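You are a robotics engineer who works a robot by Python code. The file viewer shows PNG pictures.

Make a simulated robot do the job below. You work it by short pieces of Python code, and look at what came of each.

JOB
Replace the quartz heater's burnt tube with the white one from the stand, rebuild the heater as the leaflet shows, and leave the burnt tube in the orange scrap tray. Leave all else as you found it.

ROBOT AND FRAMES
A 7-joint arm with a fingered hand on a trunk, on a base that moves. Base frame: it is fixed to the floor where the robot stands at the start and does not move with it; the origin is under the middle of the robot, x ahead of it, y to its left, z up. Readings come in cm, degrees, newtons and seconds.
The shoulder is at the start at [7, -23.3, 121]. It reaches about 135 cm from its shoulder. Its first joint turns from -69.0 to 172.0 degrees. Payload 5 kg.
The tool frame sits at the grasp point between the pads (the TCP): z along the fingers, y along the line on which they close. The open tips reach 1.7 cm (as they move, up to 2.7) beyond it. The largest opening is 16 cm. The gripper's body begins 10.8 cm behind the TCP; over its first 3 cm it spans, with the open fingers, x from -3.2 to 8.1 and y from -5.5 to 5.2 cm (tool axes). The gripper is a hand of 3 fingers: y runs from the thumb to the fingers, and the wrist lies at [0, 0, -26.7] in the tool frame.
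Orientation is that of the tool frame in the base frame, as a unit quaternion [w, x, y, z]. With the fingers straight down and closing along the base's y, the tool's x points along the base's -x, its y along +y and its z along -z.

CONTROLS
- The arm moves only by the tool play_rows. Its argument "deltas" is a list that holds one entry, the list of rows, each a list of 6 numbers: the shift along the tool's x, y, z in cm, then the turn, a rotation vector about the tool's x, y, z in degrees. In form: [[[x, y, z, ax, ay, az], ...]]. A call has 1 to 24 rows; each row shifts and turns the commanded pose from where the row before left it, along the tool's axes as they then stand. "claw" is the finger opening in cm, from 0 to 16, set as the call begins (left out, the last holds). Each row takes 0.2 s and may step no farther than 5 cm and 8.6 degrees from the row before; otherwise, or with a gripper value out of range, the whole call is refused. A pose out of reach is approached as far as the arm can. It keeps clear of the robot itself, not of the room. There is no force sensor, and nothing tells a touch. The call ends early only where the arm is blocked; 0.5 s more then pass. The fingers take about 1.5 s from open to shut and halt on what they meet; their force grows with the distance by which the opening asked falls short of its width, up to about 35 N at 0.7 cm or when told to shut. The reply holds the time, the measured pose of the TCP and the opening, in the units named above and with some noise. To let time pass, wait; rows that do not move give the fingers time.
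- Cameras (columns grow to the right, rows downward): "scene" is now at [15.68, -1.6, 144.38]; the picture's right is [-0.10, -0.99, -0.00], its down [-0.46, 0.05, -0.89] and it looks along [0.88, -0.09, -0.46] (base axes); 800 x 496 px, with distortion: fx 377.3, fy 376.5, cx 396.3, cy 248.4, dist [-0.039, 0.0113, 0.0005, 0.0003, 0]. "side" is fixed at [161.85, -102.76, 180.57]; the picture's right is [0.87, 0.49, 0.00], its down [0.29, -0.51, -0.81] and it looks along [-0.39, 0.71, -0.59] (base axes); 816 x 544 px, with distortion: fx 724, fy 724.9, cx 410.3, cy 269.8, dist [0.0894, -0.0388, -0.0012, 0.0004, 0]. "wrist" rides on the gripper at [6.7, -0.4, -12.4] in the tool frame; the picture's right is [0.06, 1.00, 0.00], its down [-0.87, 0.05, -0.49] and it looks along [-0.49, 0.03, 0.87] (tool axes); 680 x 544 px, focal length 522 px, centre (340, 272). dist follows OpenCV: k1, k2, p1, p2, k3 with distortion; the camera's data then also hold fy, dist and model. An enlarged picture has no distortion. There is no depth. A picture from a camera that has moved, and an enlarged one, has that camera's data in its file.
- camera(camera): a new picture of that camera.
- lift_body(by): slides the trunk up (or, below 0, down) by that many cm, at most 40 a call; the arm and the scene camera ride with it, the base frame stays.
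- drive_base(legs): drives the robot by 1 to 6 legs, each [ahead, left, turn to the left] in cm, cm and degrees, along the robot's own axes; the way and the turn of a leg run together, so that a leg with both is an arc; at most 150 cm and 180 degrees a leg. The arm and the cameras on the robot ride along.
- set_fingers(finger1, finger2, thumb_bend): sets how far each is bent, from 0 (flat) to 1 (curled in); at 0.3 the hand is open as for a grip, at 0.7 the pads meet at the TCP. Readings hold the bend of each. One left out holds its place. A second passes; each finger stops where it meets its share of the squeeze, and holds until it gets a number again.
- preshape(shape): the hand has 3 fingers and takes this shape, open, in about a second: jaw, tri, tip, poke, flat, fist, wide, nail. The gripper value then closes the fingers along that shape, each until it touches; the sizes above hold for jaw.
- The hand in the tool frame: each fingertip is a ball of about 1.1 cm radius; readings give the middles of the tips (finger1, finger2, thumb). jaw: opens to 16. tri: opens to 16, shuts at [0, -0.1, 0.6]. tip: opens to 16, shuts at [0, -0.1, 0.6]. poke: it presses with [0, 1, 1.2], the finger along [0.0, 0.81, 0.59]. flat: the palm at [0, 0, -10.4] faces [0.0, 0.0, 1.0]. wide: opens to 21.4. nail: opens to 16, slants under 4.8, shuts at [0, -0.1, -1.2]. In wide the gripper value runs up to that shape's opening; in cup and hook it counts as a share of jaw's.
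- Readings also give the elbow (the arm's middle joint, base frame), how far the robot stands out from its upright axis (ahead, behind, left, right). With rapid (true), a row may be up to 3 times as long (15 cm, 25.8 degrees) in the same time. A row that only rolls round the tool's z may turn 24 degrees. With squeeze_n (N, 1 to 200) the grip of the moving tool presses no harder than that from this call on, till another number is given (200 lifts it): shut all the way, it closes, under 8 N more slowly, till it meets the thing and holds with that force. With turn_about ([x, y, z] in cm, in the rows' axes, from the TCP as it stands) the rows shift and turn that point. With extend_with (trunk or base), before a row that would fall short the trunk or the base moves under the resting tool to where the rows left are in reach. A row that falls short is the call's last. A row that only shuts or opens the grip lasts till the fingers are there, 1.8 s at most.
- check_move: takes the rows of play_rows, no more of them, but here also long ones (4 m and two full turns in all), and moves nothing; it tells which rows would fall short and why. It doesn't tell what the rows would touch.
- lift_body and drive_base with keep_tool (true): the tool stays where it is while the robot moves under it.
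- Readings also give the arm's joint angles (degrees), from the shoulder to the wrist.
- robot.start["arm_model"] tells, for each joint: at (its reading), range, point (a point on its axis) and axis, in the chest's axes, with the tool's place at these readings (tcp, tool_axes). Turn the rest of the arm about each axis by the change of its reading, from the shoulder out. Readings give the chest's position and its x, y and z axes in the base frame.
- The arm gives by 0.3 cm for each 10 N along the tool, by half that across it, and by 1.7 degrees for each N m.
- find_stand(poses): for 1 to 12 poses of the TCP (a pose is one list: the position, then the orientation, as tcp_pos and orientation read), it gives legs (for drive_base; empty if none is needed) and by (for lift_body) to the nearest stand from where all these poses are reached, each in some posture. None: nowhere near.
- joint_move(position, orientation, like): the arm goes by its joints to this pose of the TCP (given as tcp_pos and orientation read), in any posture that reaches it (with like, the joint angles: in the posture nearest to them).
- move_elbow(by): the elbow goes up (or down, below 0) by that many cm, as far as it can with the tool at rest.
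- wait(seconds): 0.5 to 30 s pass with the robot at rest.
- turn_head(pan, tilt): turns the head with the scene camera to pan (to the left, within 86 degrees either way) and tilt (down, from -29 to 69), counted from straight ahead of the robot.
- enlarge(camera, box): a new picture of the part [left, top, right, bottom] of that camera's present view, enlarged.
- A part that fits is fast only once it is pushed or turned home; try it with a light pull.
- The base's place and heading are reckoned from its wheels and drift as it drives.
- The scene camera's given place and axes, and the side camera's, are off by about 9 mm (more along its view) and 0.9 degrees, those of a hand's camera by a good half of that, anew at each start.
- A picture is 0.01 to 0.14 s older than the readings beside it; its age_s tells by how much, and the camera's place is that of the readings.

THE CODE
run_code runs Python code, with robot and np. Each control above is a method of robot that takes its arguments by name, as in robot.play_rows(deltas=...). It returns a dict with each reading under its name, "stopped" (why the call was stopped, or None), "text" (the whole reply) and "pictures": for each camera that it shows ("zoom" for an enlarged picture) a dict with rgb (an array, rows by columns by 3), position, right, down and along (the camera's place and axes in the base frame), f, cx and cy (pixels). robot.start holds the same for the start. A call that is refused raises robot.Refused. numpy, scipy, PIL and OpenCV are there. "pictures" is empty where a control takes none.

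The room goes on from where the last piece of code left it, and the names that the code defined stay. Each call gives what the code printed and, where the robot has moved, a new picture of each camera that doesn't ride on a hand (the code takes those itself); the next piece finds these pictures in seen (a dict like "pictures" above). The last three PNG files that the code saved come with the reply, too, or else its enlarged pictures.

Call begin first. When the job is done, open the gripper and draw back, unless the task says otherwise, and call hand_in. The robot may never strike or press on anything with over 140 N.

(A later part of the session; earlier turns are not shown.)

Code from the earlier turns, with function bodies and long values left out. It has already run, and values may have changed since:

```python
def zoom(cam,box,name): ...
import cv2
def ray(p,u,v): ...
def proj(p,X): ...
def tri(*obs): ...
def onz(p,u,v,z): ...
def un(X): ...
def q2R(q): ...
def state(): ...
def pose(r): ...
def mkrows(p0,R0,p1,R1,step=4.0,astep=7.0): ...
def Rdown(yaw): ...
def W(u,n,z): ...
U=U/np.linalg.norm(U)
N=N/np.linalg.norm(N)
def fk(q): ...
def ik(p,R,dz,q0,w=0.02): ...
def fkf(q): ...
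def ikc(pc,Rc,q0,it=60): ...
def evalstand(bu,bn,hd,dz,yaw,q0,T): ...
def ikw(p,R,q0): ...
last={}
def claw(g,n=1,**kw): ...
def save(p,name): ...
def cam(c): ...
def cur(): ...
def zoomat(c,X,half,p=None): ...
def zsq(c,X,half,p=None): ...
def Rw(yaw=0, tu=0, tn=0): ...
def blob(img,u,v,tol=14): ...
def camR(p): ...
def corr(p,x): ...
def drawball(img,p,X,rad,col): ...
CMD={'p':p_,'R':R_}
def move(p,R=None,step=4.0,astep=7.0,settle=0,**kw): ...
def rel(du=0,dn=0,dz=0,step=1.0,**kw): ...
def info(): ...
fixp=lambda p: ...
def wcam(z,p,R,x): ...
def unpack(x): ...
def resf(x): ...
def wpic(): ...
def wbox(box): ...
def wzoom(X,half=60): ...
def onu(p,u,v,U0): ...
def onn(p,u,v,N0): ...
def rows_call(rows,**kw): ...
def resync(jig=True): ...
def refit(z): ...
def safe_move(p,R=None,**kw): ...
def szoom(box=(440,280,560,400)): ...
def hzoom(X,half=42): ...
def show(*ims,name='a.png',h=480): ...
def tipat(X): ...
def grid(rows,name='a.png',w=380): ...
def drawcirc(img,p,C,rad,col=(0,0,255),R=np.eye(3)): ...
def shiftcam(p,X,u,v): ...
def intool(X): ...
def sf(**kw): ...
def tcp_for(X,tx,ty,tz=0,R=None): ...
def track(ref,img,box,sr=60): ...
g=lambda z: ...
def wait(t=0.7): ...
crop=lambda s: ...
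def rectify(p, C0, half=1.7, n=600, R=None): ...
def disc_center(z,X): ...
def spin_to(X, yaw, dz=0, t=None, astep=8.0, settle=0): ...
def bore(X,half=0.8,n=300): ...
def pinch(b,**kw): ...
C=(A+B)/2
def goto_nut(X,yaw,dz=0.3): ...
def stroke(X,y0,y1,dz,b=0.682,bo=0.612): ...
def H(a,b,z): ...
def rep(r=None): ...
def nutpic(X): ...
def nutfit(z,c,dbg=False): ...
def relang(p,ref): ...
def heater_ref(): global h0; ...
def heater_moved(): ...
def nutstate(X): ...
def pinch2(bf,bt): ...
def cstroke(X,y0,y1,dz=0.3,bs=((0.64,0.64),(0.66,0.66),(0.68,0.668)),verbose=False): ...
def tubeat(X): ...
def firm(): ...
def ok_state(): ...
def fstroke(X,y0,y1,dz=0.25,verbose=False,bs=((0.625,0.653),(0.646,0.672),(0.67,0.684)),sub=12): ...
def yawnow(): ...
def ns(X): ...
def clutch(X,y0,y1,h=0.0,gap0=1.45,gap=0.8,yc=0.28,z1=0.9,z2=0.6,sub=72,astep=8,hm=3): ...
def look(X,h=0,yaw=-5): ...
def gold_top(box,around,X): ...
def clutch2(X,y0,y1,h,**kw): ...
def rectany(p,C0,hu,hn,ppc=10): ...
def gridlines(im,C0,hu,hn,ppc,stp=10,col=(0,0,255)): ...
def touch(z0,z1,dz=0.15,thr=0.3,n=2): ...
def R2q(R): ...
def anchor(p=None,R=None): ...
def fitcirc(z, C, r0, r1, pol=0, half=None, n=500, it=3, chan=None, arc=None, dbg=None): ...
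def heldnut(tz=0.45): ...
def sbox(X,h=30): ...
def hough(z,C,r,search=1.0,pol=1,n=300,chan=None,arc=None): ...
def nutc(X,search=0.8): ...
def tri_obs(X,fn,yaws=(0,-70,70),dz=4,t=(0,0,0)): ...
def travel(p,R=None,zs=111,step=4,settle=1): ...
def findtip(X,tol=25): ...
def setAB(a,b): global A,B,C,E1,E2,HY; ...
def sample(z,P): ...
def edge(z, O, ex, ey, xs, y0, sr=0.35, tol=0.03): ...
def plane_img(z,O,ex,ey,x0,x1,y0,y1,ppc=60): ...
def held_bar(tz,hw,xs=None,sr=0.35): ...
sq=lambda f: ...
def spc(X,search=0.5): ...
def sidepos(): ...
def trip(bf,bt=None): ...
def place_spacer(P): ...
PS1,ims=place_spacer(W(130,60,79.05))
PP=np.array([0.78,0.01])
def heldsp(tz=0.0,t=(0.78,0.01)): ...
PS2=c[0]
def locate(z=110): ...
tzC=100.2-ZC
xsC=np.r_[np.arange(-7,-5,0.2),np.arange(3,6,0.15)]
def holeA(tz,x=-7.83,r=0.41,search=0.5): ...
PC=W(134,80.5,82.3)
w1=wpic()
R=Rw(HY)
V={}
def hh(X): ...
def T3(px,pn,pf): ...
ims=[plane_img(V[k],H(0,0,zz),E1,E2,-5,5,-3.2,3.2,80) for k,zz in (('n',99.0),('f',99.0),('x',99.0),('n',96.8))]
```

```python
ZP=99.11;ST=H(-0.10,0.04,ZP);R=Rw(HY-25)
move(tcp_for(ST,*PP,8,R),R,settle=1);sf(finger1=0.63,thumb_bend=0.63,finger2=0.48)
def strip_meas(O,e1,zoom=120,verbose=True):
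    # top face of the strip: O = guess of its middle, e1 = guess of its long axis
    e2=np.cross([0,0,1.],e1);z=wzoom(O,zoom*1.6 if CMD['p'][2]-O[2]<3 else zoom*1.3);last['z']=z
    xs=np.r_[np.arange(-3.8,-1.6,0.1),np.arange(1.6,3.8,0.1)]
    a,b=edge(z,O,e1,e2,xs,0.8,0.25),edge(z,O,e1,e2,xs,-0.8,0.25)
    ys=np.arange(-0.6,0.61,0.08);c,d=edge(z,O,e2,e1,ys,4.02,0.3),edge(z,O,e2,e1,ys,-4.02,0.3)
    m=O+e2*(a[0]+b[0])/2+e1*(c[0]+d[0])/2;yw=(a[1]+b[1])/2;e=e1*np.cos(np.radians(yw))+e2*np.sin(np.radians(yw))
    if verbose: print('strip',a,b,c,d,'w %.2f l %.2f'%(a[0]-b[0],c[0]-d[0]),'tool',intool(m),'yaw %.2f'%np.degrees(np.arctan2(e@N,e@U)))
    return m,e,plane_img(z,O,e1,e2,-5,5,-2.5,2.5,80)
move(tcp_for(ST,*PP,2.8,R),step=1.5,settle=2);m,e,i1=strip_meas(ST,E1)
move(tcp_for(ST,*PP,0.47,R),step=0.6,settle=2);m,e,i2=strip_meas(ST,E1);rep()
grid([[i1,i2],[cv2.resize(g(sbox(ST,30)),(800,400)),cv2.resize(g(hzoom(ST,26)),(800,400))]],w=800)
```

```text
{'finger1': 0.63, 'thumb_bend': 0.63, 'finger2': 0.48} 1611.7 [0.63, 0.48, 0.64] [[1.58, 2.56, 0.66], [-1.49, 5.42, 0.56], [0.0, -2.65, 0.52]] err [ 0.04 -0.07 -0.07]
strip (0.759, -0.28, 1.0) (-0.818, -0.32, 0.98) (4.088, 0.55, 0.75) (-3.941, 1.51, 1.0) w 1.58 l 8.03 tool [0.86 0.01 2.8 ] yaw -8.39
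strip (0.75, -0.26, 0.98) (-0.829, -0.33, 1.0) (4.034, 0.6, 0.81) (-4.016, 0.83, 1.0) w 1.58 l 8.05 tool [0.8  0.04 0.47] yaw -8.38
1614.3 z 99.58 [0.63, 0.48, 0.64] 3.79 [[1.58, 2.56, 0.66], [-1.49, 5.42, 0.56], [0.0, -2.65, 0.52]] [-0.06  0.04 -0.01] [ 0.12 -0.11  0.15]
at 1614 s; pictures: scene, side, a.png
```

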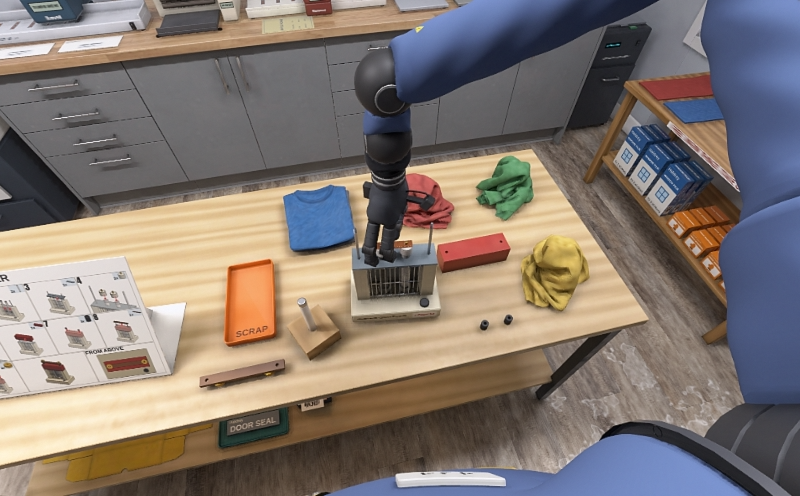

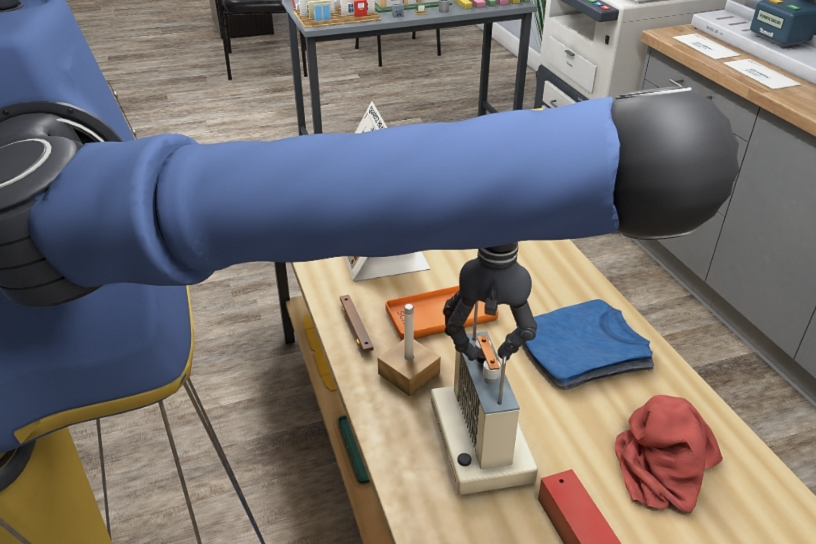

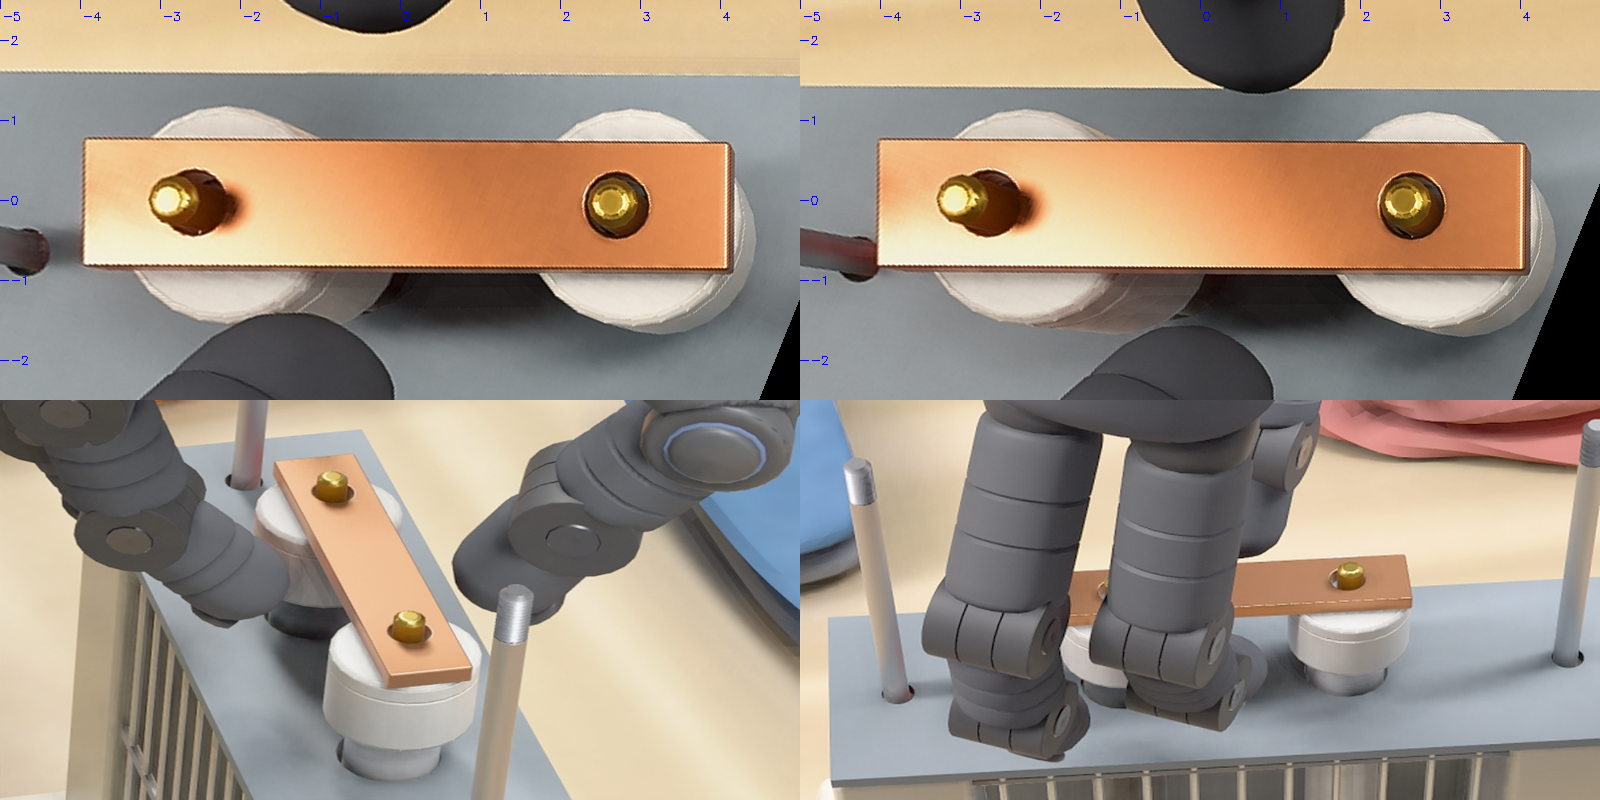

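```python
ST=m.copy();move(tcp_for(ST,*PP,0.47,R),settle=1);ims=[]
for bb in (0.66,0.672,0.681):
    sf(finger1=bb,thumb_bend=bb);m,e,i=strip_meas(ST,E1)
ims.append(i)
rel(dz=0.4,step=0.1,settle=2);rep();m,e,i=strip_meas(ST+[0,0,0.4],E1);ims.append(i)
wait(3);m,e,i=strip_meas(ST+[0,0,0.4],E1)
grid([ims,[cv2.resize(g(sbox(ST,30)),(800,640))[120:520],cv2.resize(g(hzoom(ST,26)),(800,530))[60:460]]],w=800)
```

```text
{'finger1': 0.66, 'thumb_bend': 0.66} 1615.7 [0.66, 0.48, 0.66] [[1.49, 1.89, 0.71], [-1.49, 5.42, 0.56], [-0.02, -2.02, 0.5]] err [-0.04 -0.01 -0.04]
strip (0.847, -0.27, 1.0) (-0.734, -0.33, 0.98) (4.061, 0.16, 1.0) (-3.996, 1.07, 1.0) w 1.58 l 8.06 tool [ 0.79 -0.05  0.47] yaw -8.39
{'finger1': 0.672, 'thumb_bend': 0.672} 1616.6 [0.67, 0.48, 0.67] [[1.39, 1.65, 0.71], [-1.49, 5.42, 0.56], [0.04, -1.79, 0.5]] err [-0.04 -0.01 -0.04]
strip (0.826, -0.25, 1.0) (-0.758, -0.33, 0.98) (4.12, -6.66, 0.75) (-4.003, 1.18, 1.0) w 1.58 l 8.12 tool [ 0.82 -0.05  0.47] yaw -8.38
{'finger1': 0.681, 'thumb_bend': 0.681} 1617.7 [0.68, 0.48, 0.67] [[1.59, 1.51, 0.74], [-1.49, 5.42, 0.56], [0.01, -1.55, 0.52]] err [-0.04 -0.01 -0.05]
strip (0.802, 2.4, 0.91) (-0.786, 2.18, 0.95) (4.043, -2.23, 0.62) (-4.049, -3.11, 1.0) w 1.59 l 8.09 tool [0.77 0.   0.47] yaw -5.80
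1619.0 z 99.98 [0.68, 0.48, 0.68] 1.94 [[1.59, 1.51, 0.74], [-1.49, 5.42, 0.56], [0.01, -1.55, 0.52]] [-0.01  0.02 -0.04] [0.23 0.02 0.15]
strip (0.83, 1.93, 0.95) (-0.756, 1.98, 0.98) (4.075, -2.28, 0.94) (-4.09, -2.0, 1.0) w 1.59 l 8.16 tool [ 0.76 -0.02  0.47] yaw -6.13
strip (0.832, 2.46, 1.0) (-0.756, 2.42, 0.93) (4.061, -2.34, 0.69) (-4.042, -1.91, 1.0) w 1.59 l 8.10 tool [ 0.77 -0.03  0.47] yaw -5.65
at 1622 s; pictures: scene, side, a.png
```

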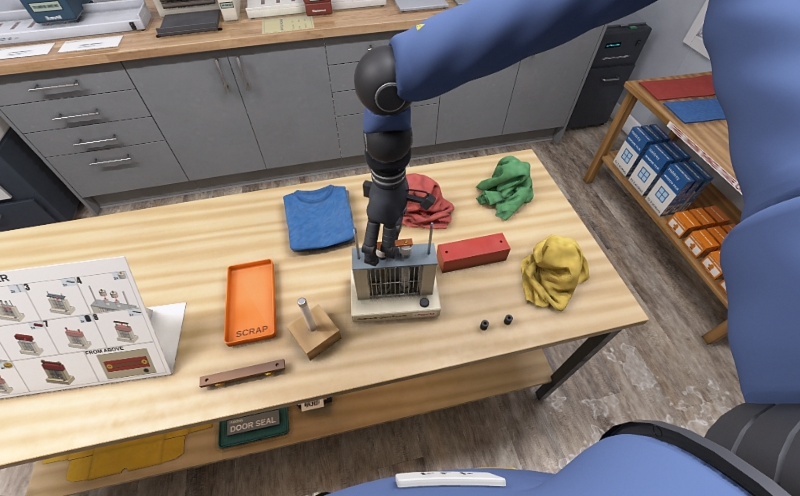

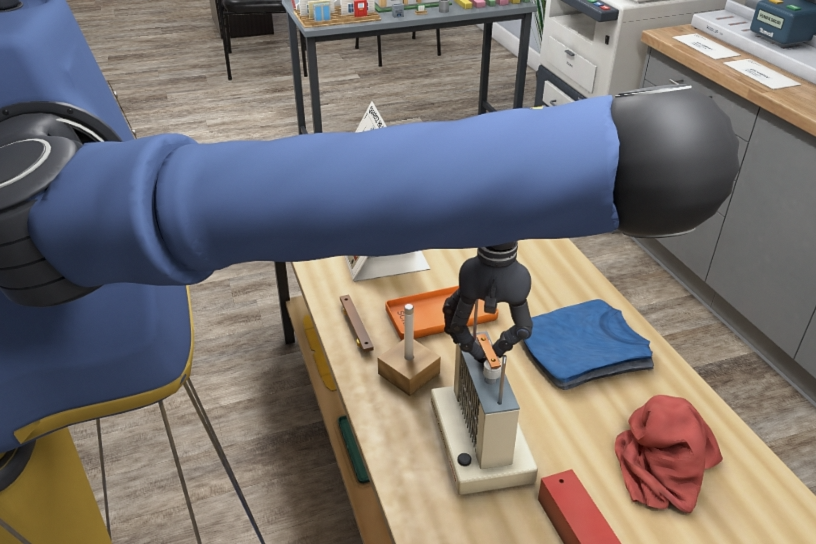

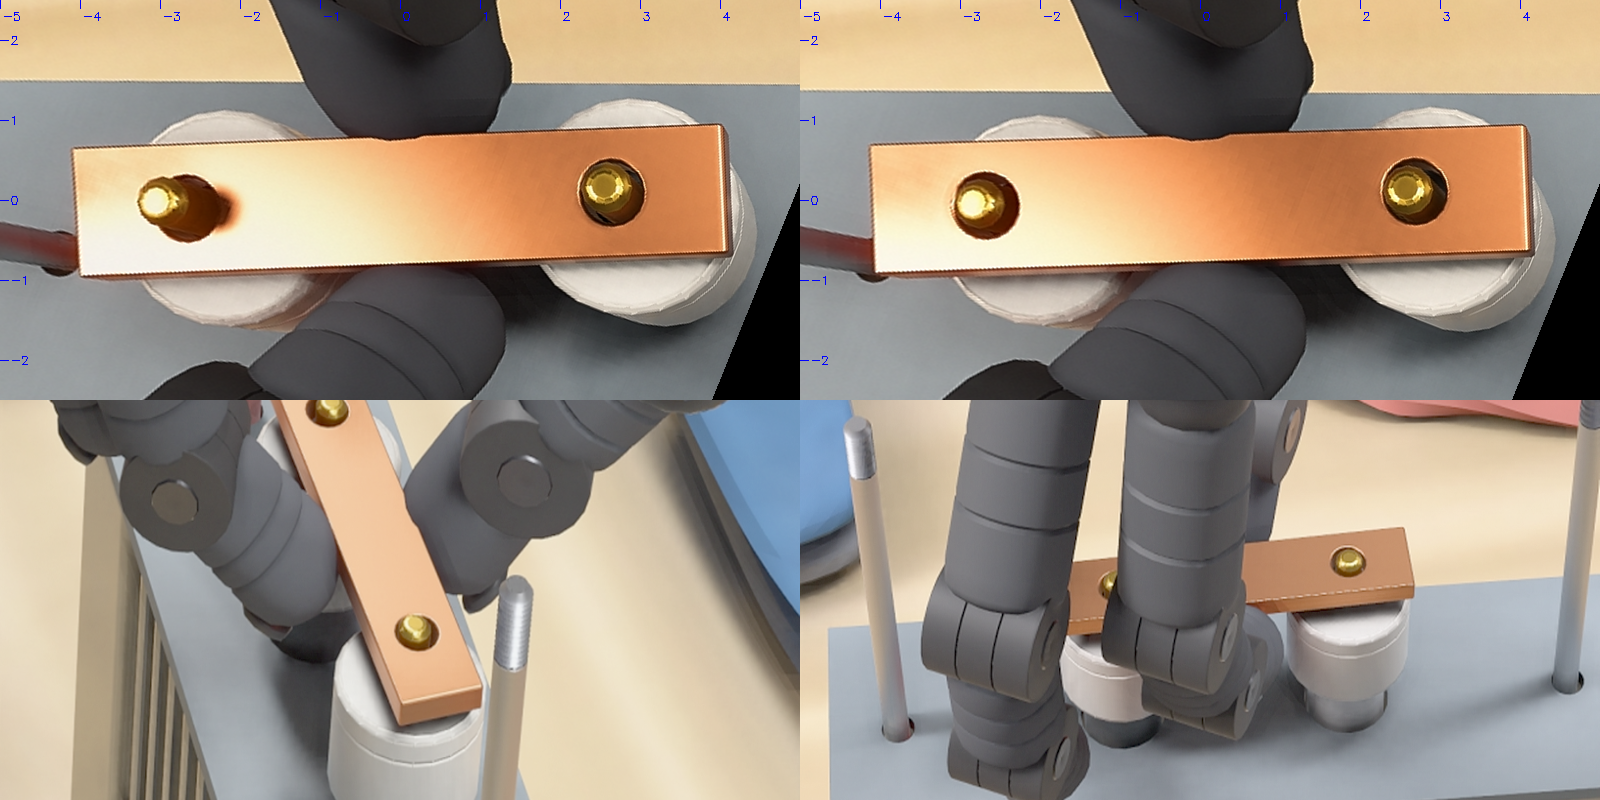

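```python
def held_strip(tz=0.47,ang=27.7):
    R=CMD['R'];O=CMD['p']+R@np.array([0.77,-0.02,tz]);e1=R@np.array([np.cos(np.radians(ang)),-np.sin(np.radians(ang)),0])
    m,e,i=strip_meas(O,e1);et=R.T@e;a=-np.degrees(np.arctan2(et[1],et[0]));print('   angle in hand %.2f'%a);return intool(m),a,i
t,a,i=held_strip()
X=ST+[0,0,0.4];R=Rw(HY-0.3-a);move(tcp_for(X,t[0],t[1],0.47,R),R,astep=1,settle=3);t,a,i=held_strip(ang=a);ims=[i]
wait(3);t,a,i=held_strip(ang=a)
rel(dz=0.4,step=0.1,settle=2);t,a,i=held_strip(ang=a);ims.append(i)
wait(2);t,a,i=held_strip(ang=a)
grid([ims,[cv2.resize(g(sbox(ST,30)),(800,640))[120:520],cv2.resize(g(hzoom(ST,26)),(800,530))[60:460]]],w=800)
```

```text
strip (0.799, -0.17, 0.98) (-0.785, -0.26, 0.89) (4.101, -5.87, 0.69) (-4.044, 0.61, 1.0) w 1.58 l 8.14 tool [ 0.79 -0.04  0.47] yaw -5.60
   angle in hand 27.48
strip (0.798, 0.11, 1.0) (-0.787, -0.01, 0.95) (4.05, -0.0, 0.81) (-4.042, 0.2, 1.0) w 1.58 l 8.09 tool [ 0.77 -0.03  0.47] yaw -8.34
   angle in hand 27.54
strip (0.8, 0.03, 1.0) (-0.787, -0.08, 0.98) (4.05, -0.0, 0.75) (-4.042, 0.2, 1.0) w 1.59 l 8.09 tool [ 0.77 -0.03  0.47] yaw -8.36
   angle in hand 27.51
strip (0.796, 0.09, 1.0) (-0.786, -0.04, 0.93) (4.05, -0.0, 0.81) (-4.043, 0.04, 1.0) w 1.58 l 8.09 tool [ 0.77 -0.03  0.47] yaw -8.34
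   angle in hand 27.54
strip (0.797, 0.07, 0.98) (-0.787, -0.07, 0.91) (4.05, 0.0, 0.94) (-4.041, 0.06, 1.0) w 1.58 l 8.09 tool [ 0.77 -0.03  0.47] yaw -8.34
   angle in hand 27.54
at 1630 s; pictures: scene, side, a.png
```

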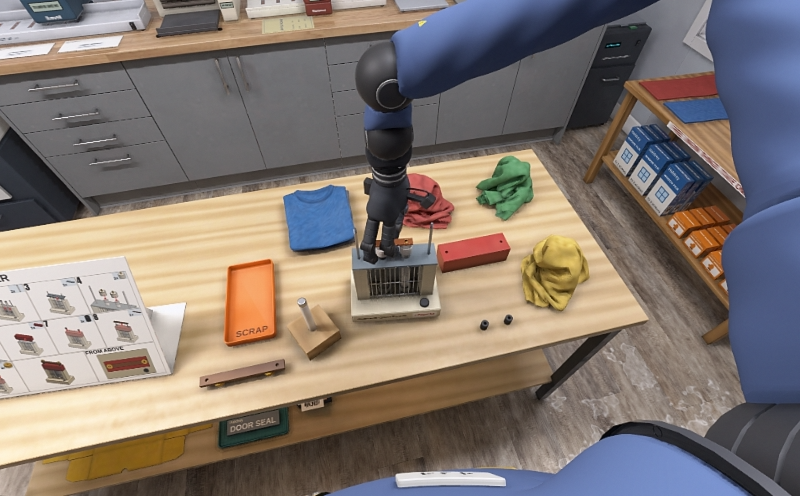

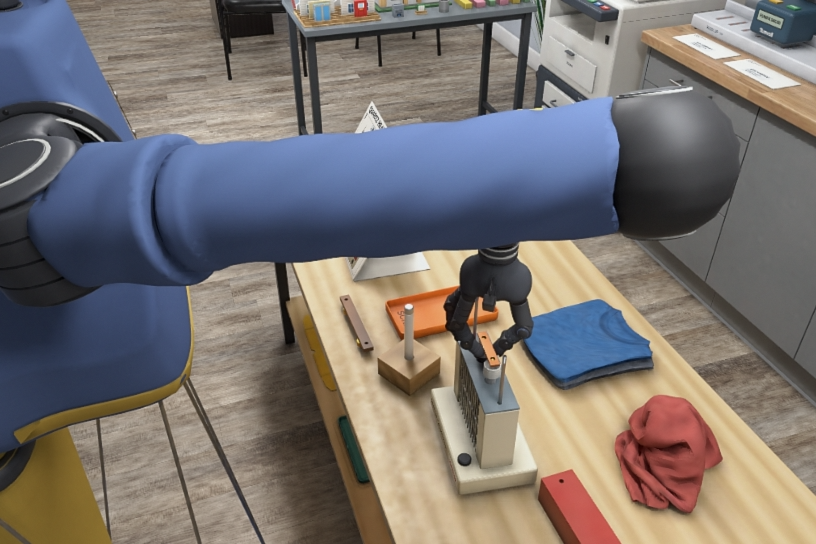

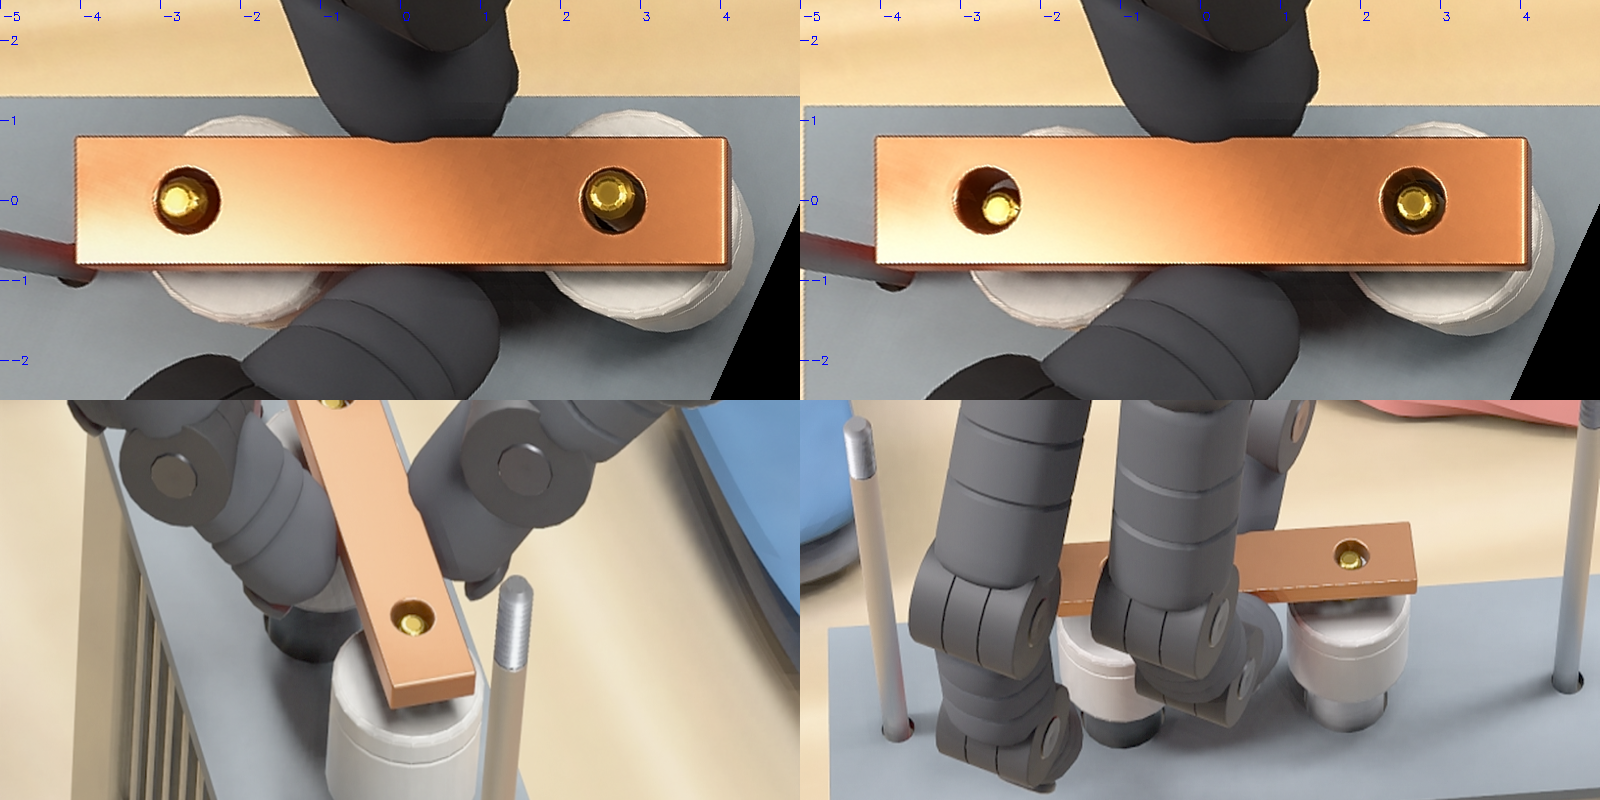

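```python
rel(dz=1.0,step=0.2,settle=1);t,a,i=held_strip(ang=a)
move(np.r_[CMD['p'][:2],109.5],step=1.2);t,a,i=held_strip(ang=a)
PST=(PS1+PS2)/2+[0,0,0.4];d=PS2-PS1;yw=np.degrees(np.arctan2(d@N,d@U));R=Rw(yw-a);p=tcp_for(PST,t[0],t[1],0.47,R)
safe_move(np.r_[p[:2],109.5],R,step=2);safe_move(p+[0,0,3],R,step=2,settle=2);t,a,i1=held_strip(ang=a);rep()
move(p+[0,0,0.5],step=0.7,settle=2);t,a,i2=held_strip(ang=a)
grid([[i1,i2],[cv2.resize(wpic()['rgb'],(800,640))[60:460],cv2.resize(g(hzoom(PST,26)),(800,530))[60:460]]],w=800)
```

```text
strip (0.794, 0.13, 0.91) (-0.787, -0.06, 1.0) (4.05, 0.0, 0.81) (-4.043, -0.04, 1.0) w 1.58 l 8.09 tool [ 0.77 -0.02  0.47] yaw -8.30
   angle in hand 27.57
strip (0.807, -0.12, 1.0) (-0.785, -0.1, 0.82) (4.051, 0.12, 0.81) (-4.05, 0.0, 1.0) w 1.59 l 8.10 tool [ 0.77 -0.03  0.47] yaw -8.41
   angle in hand 27.46
strip (0.799, 0.06, 1.0) (-0.776, -0.1, 0.89) (4.05, 0.0, 0.88) (-4.058, -0.2, 1.0) w 1.58 l 8.11 tool [ 0.76 -0.03  0.47] yaw 0.12
   angle in hand 27.44
1639.8 z 82.92 [0.68, 0.48, 0.68] 1.93 [[1.59, 1.51, 0.74], [-1.49, 5.42, 0.56], [0.01, -1.55, 0.52]] [ 0.08 -0.05  0.02] [ 0.03 -0.23  0.14]
strip (0.8, 0.05, 1.0) (-0.776, -0.09, 0.75) (4.05, -0.0, 1.0) (-4.059, 0.17, 1.0) w 1.58 l 8.11 tool [ 0.76 -0.03  0.47] yaw 0.10
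   angle in hand 27.42
at 1641 s; pictures: scene, side, a.png
```

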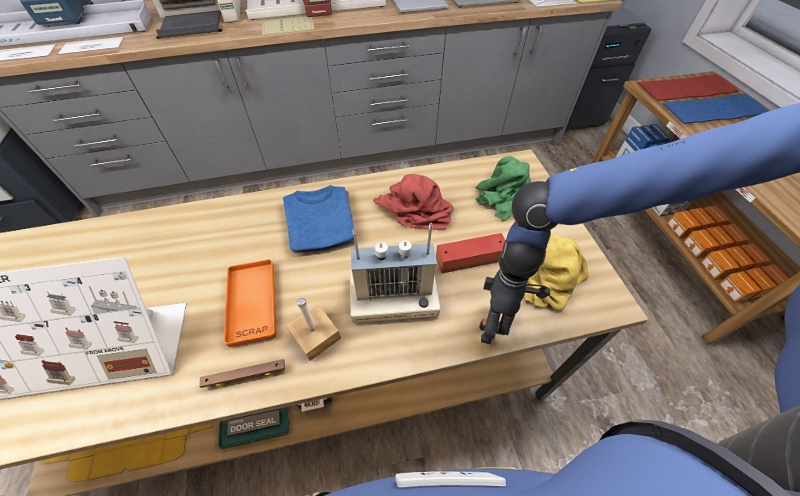

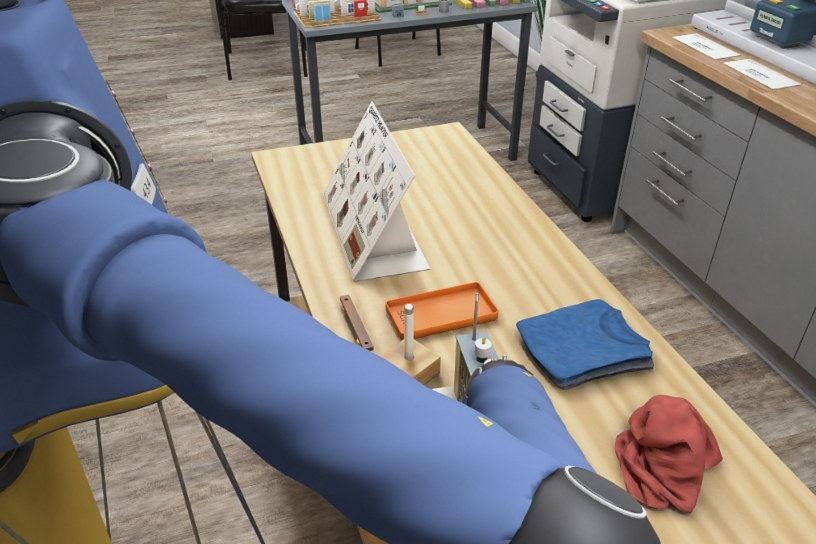

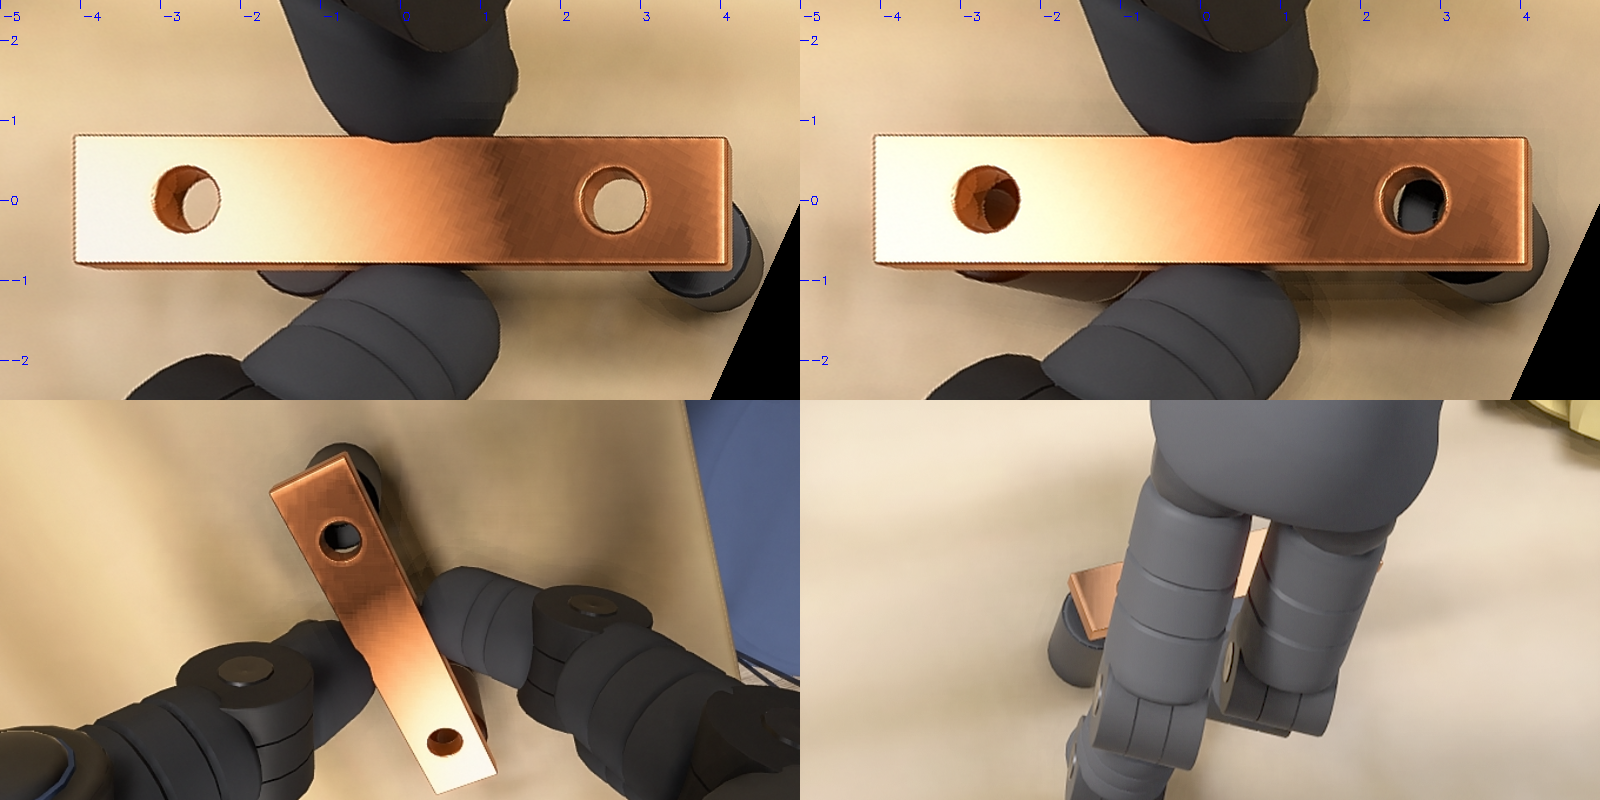

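```python
move(p,step=0.12,settle=2);t,a,i1=held_strip(ang=a)
pinch(0.672);pinch(0.66);pinch(0.63);STRIP_POSE=(CMD['p'].copy(),CMD['R'].copy())
rel(dz=3,step=0.7,settle=2);PST,est,i2=strip_meas(PST,U);print(un(PST))
grid([[i1,i2]],w=800)
```

```text
strip (0.801, 0.05, 1.0) (-0.826, -1.07, 0.77) (4.05, -0.0, 1.0) (-4.06, -0.11, 1.0) w 1.63 l 8.11 tool [ 0.77 -0.01  0.47] yaw -0.41
   angle in hand 26.91
strip (0.859, -2.84, 0.73) (-0.896, 0.04, 0.45) (4.064, 3.01, 1.0) (-3.922, 3.58, 0.88) w 1.75 l 7.99 tool [ 0.84 -0.05  3.47] yaw -1.40
[133.29  59.92  79.45]
at 1647 s; pictures: scene, side, a.png
```

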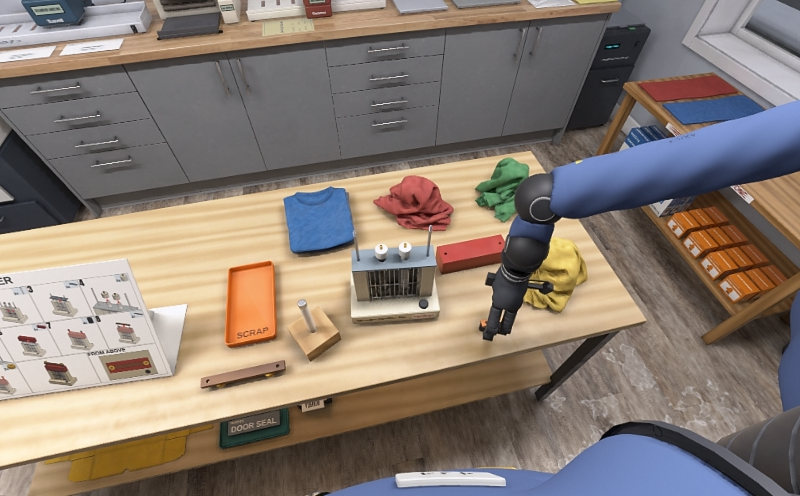

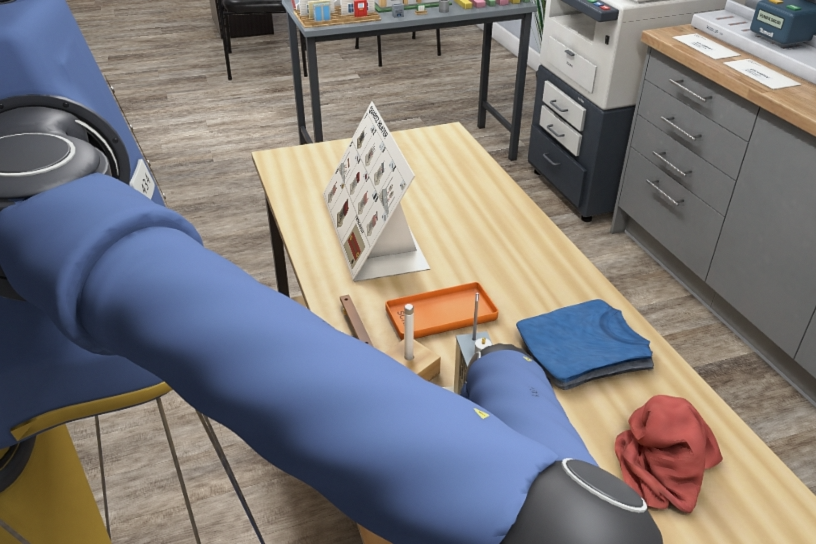

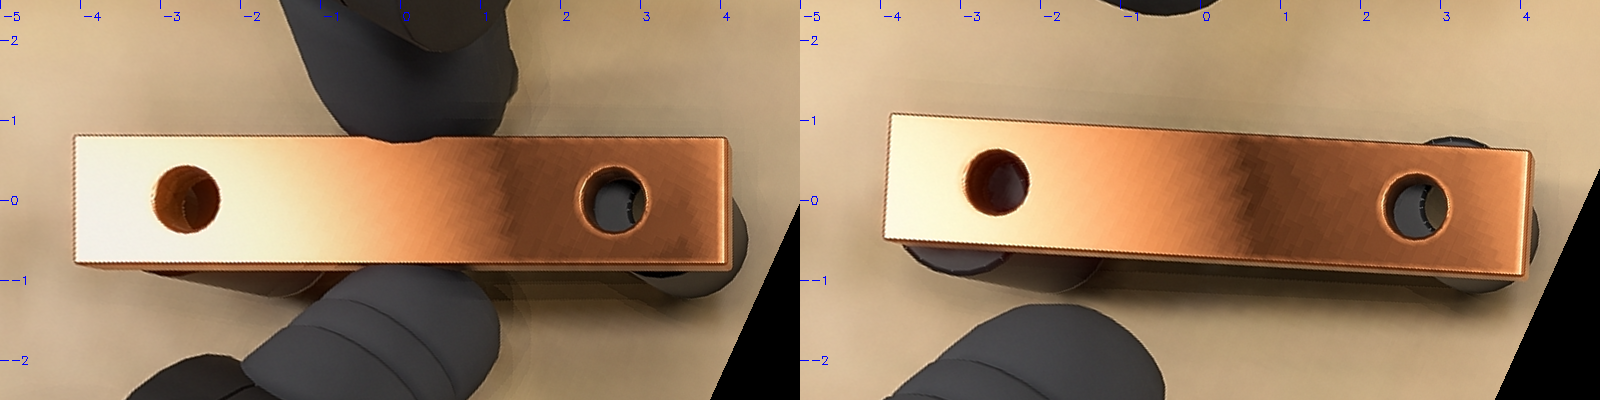

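```python
R=Rw(HY);travel(H(4.3,0,111),R);claw(8,4);anchor();locate()
V={}
for name,a,b,zz,yw in (('n',0,-2,108.5,80),('f',0,2,108.5,-80),('x',0,0,108.5,0)):
    move(H(a,b,zz),Rw(HY+yw),settle=3);V[name]=wzoom(H(0,0,98),120)
ZK=98.7
def capc(X,z=None,search=0.7):
    z=wzoom(X,85) if z is None else z;last['z']=z
    ch=lambda f:f[...,2]
    c=hough(z,X,1.33,search,0,chan=ch);return fitcirc(z,c,1.2,1.5,pol=0,half=2.2,chan=ch)
def pinc(X,z=None):
    # middle of the brass pin's blob, X = guess of the pin's middle at mid height
    z=wzoom(X,60) if z is None else z;last['z']=z;hsv=cv2.cvtColor(z['rgb'],cv2.COLOR_RGB2HSV)
    m=((hsv[...,0]>=14)&(hsv[...,0]<=35)&(hsv[...,1]>130)).astype(np.uint8);m=cv2.morphologyEx(m,cv2.MORPH_CLOSE,np.ones((9,9),np.uint8))
    cs,_=cv2.findContours(m,cv2.RETR_EXTERNAL,cv2.CHAIN_APPROX_NONE);u,v=proj(z,X);best=None
    for c in cs:
        h=cv2.convexHull(c);M=cv2.moments(h)
        if M['m00']<500: continue
        q=np.array([M['m10'],M['m01']])/M['m00'];d=np.hypot(q[0]-u,q[1]-v)
        if best is None or d<best[0]: best=(d,q)
    return onz(z,*best[1],X[2])
for s in (-2.62,2.62):
    for k in V: print(s,k,hh(pinc(H(s,0,99.2),V[k])),hh(capc(H(s,0,ZK),V[k])[0]),capc(H(s,0,ZK),V[k])[1:3])
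grid([[V['x'],V['n']],[V['f'],cv2.resize(g(hzoom(H(0,0,97),28)),(820,544))[:,70:750]]],w=800)
```

```text
anchor [-0.01 -0.03  0.08] [-0.14  0.08 -0.17] [114.0, 36.8, -115.6, 124.8, -70.6, 9.5, 2.6]
A [102.59  74.35 105.46] B [118.05  72.17 105.46] yaw -8.02 len 15.61
-2.62 n [-2.65 -0.1  99.2 ] [-2.6  -0.02 98.7 ] (1.401, 0.95)
-2.62 f [-2.65  0.06 99.2 ] [-2.62 -0.02 98.7 ] (1.376, 0.72)
-2.62 x [-2.61 -0.05 99.2 ] [-2.53 -0.05 98.7 ] (1.395, 0.95)
2.62 n [ 2.67 -0.1  99.2 ] [ 2.62  0.05 98.7 ] (1.4, 0.98)
2.62 f [ 2.64  0.21 99.2 ] [ 2.61  0.07 98.7 ] (1.395, 0.97)
2.62 x [ 2.54  0.01 99.2 ] [ 2.67  0.02 98.7 ] (1.396, 1.0)
at 1667 s; pictures: scene, side, a.png
```

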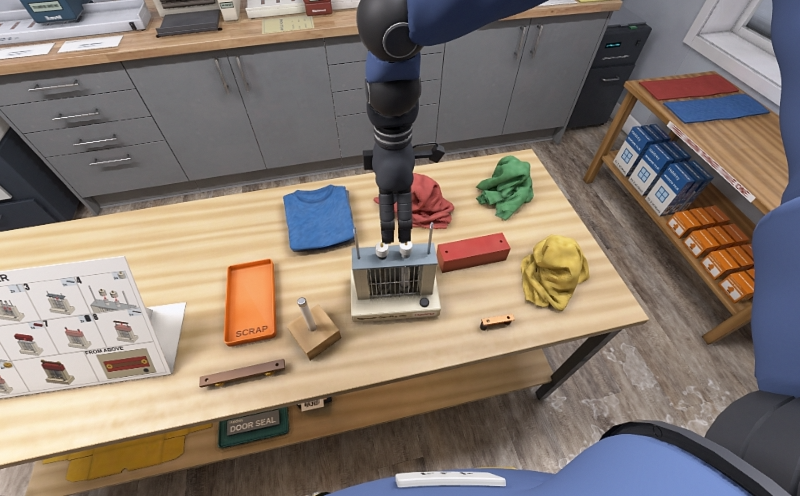

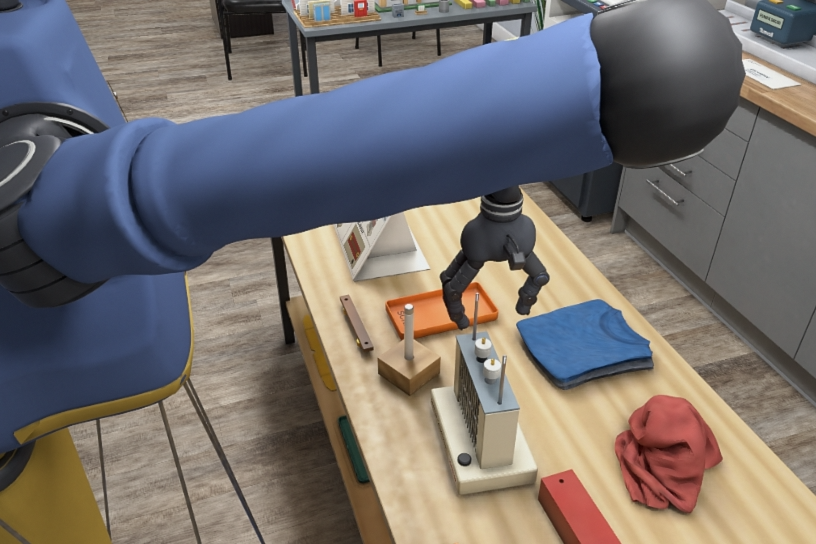

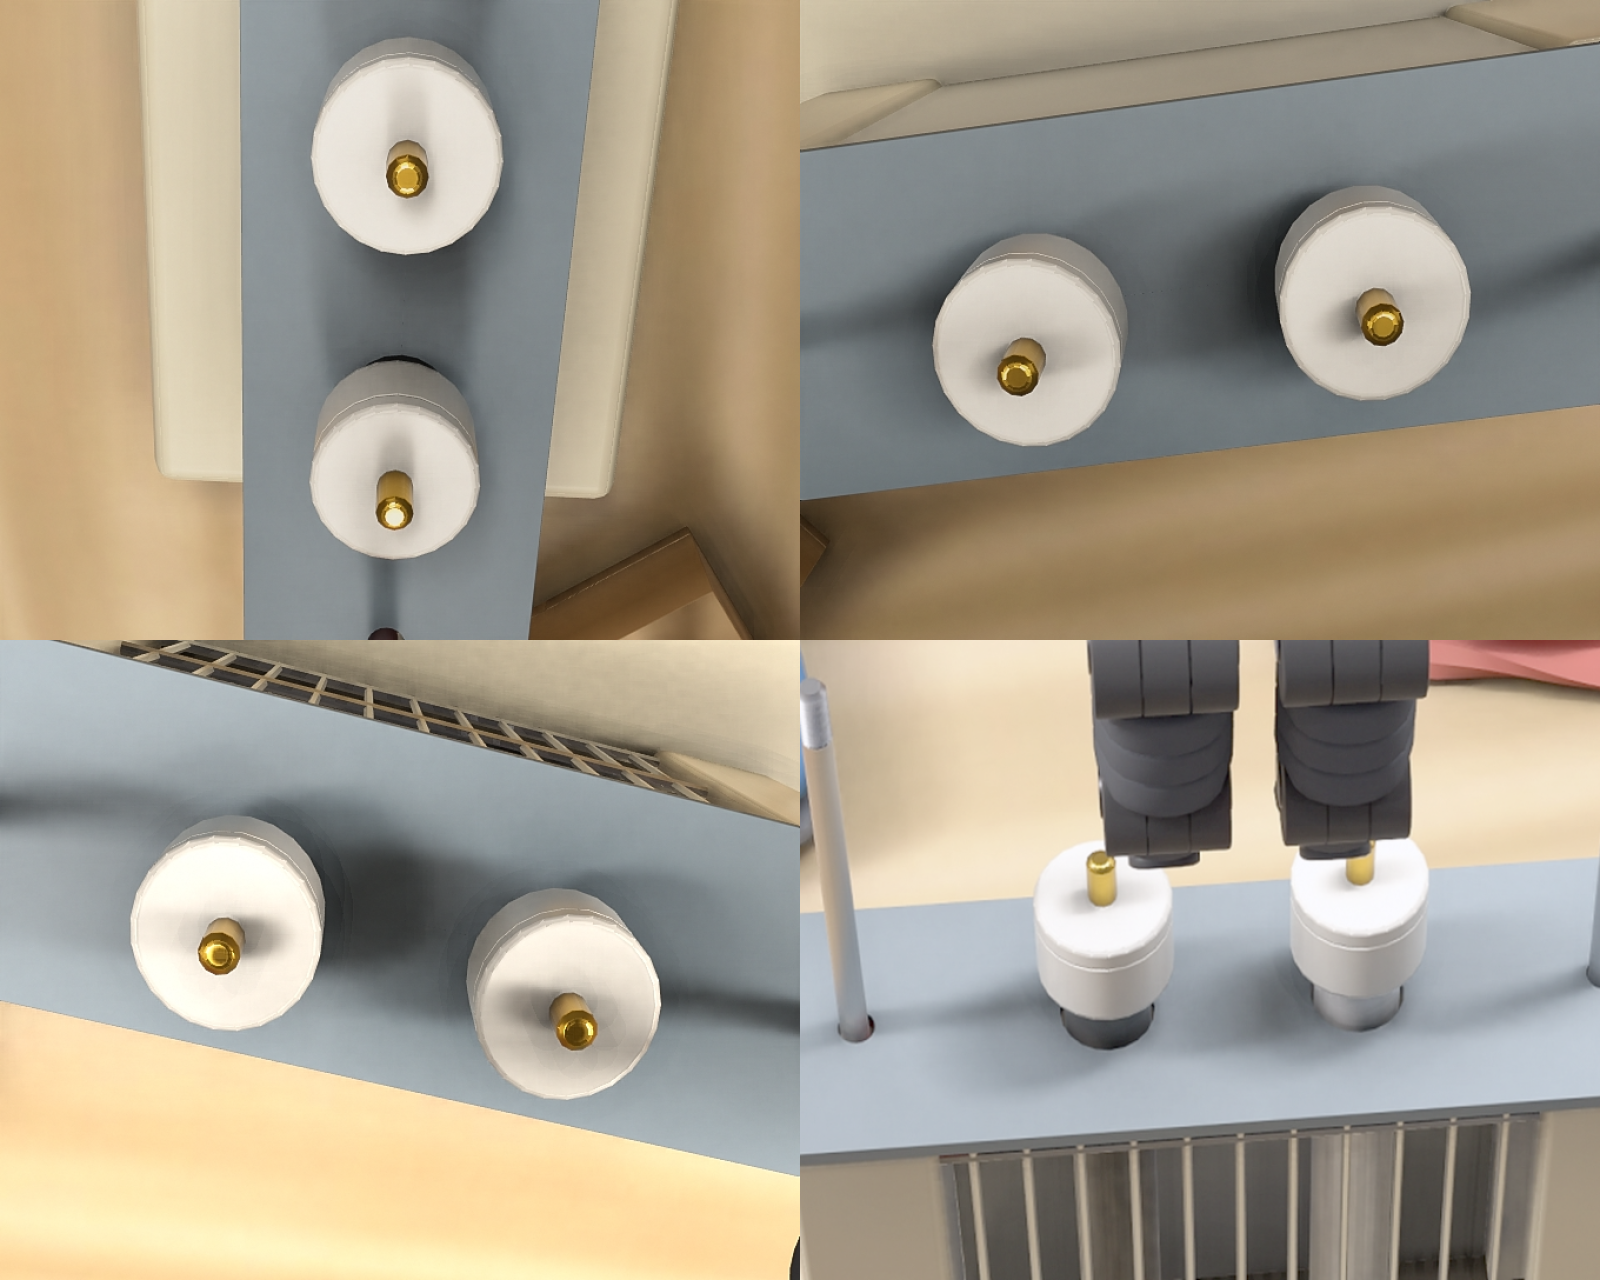

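```python
z=V['x']
for zz in (96.5,96.6,96.7,96.8,96.9): print(zz,proj(z,H(-2.58+1.4,0,zz))/0.85,proj(z,H(2.65+1.4,0,zz))/0.85)
print('top',proj(z,H(-2.58+1.4,0,98.7))/0.85)
KA=H(-2.62,-0.03,ZK);KB=H(2.62,0.04,ZK);R=Rw(HY)
def heldcap(tz=0.0):
    X=CMD['p']+CMD['R']@np.array([0,0.26,tz]);c=capc(X,search=0.4);p=pinc(X+[0,0,0.5],last['z']);print('cap in tool',intool(c[0]),c[1:3],'pin',intool(p));return c
def grip_cap(K,tz=0.0):
    move(tcp_for(K,0,0.28,8,R),R);claw(3.6,3)
    move(tcp_for(K,0,0.28,2.8,R),step=1.5,settle=2);K=capc(K)[0]
    move(tcp_for(K,0,0.28,tz,R),step=0.8,settle=2);heldcap(tz);heater_ref()
    for gp in (2.5,2.15,1.82):
        claw(gp,3);rep()
    heldcap(tz);return K
KA=grip_cap(KA)
s0=sbox(KA-[0,0,1],28)
rel(dz=0.6,step=0.15,settle=2);rep();c=heldcap();print(heater_moved())
show(g(s0),g(sbox(KA-[0,0,1],28)),c[3])
```

```text
96.5 [395.81 359.02] [411.96  37.01]
96.6 [395.79 360.99] [412.    37.91]
96.7 [395.77 362.98] [412.05  38.83]
96.8 [395.75 364.99] [412.09  39.75]
96.9 [395.73 367.01] [412.13  40.68]
top [395.32 406.06]
cap in tool [-0.08  0.3   0.  ] (1.408, 0.79) pin [-0.2   0.31 -0.5 ]
1674.3 z 98.70 [0.64, 0.64, 0.64] 2.55 [[1.42, 2.28, 0.52], [-1.48, 2.36, 0.58], [-0.01, -2.45, 0.48]] [-0.04  0.08  0.05] [ 0.08  0.14 -0.19]
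1675.6 z 98.70 [0.65, 0.65, 0.65] 2.08 [[1.42, 2.03, 0.62], [-1.47, 1.97, 0.56], [0.03, -2.11, 0.39]] [-0.04  0.08  0.06] [ 0.08  0.14 -0.19]
1676.9 z 98.70 [0.66, 0.66, 0.65] 1.94 [[1.42, 2.03, 0.62], [-1.47, 1.97, 0.56], [-0.04, -1.98, 0.42]] [-0.04  0.08  0.06] [ 0.08  0.14 -0.19]
cap in tool [-0.04  0.37  0.  ] (1.401, 0.92) pin [-0.16  0.4  -0.5 ]
1678.4 z 99.30 [0.66, 0.65, 0.65] 1.91 [[1.42, 2.03, 0.62], [-1.47, 1.97, 0.56], [-0.01, -2.1, 0.56]] [ 0.03  0.   -0.13] [ 0.08  0.14 -0.19]
cap in tool [-0.01  0.34  0.  ] (1.397, 0.93) pin [-0.13  0.35 -0.5 ]
0
at 1678 s; pictures: scene, side, a.png
```

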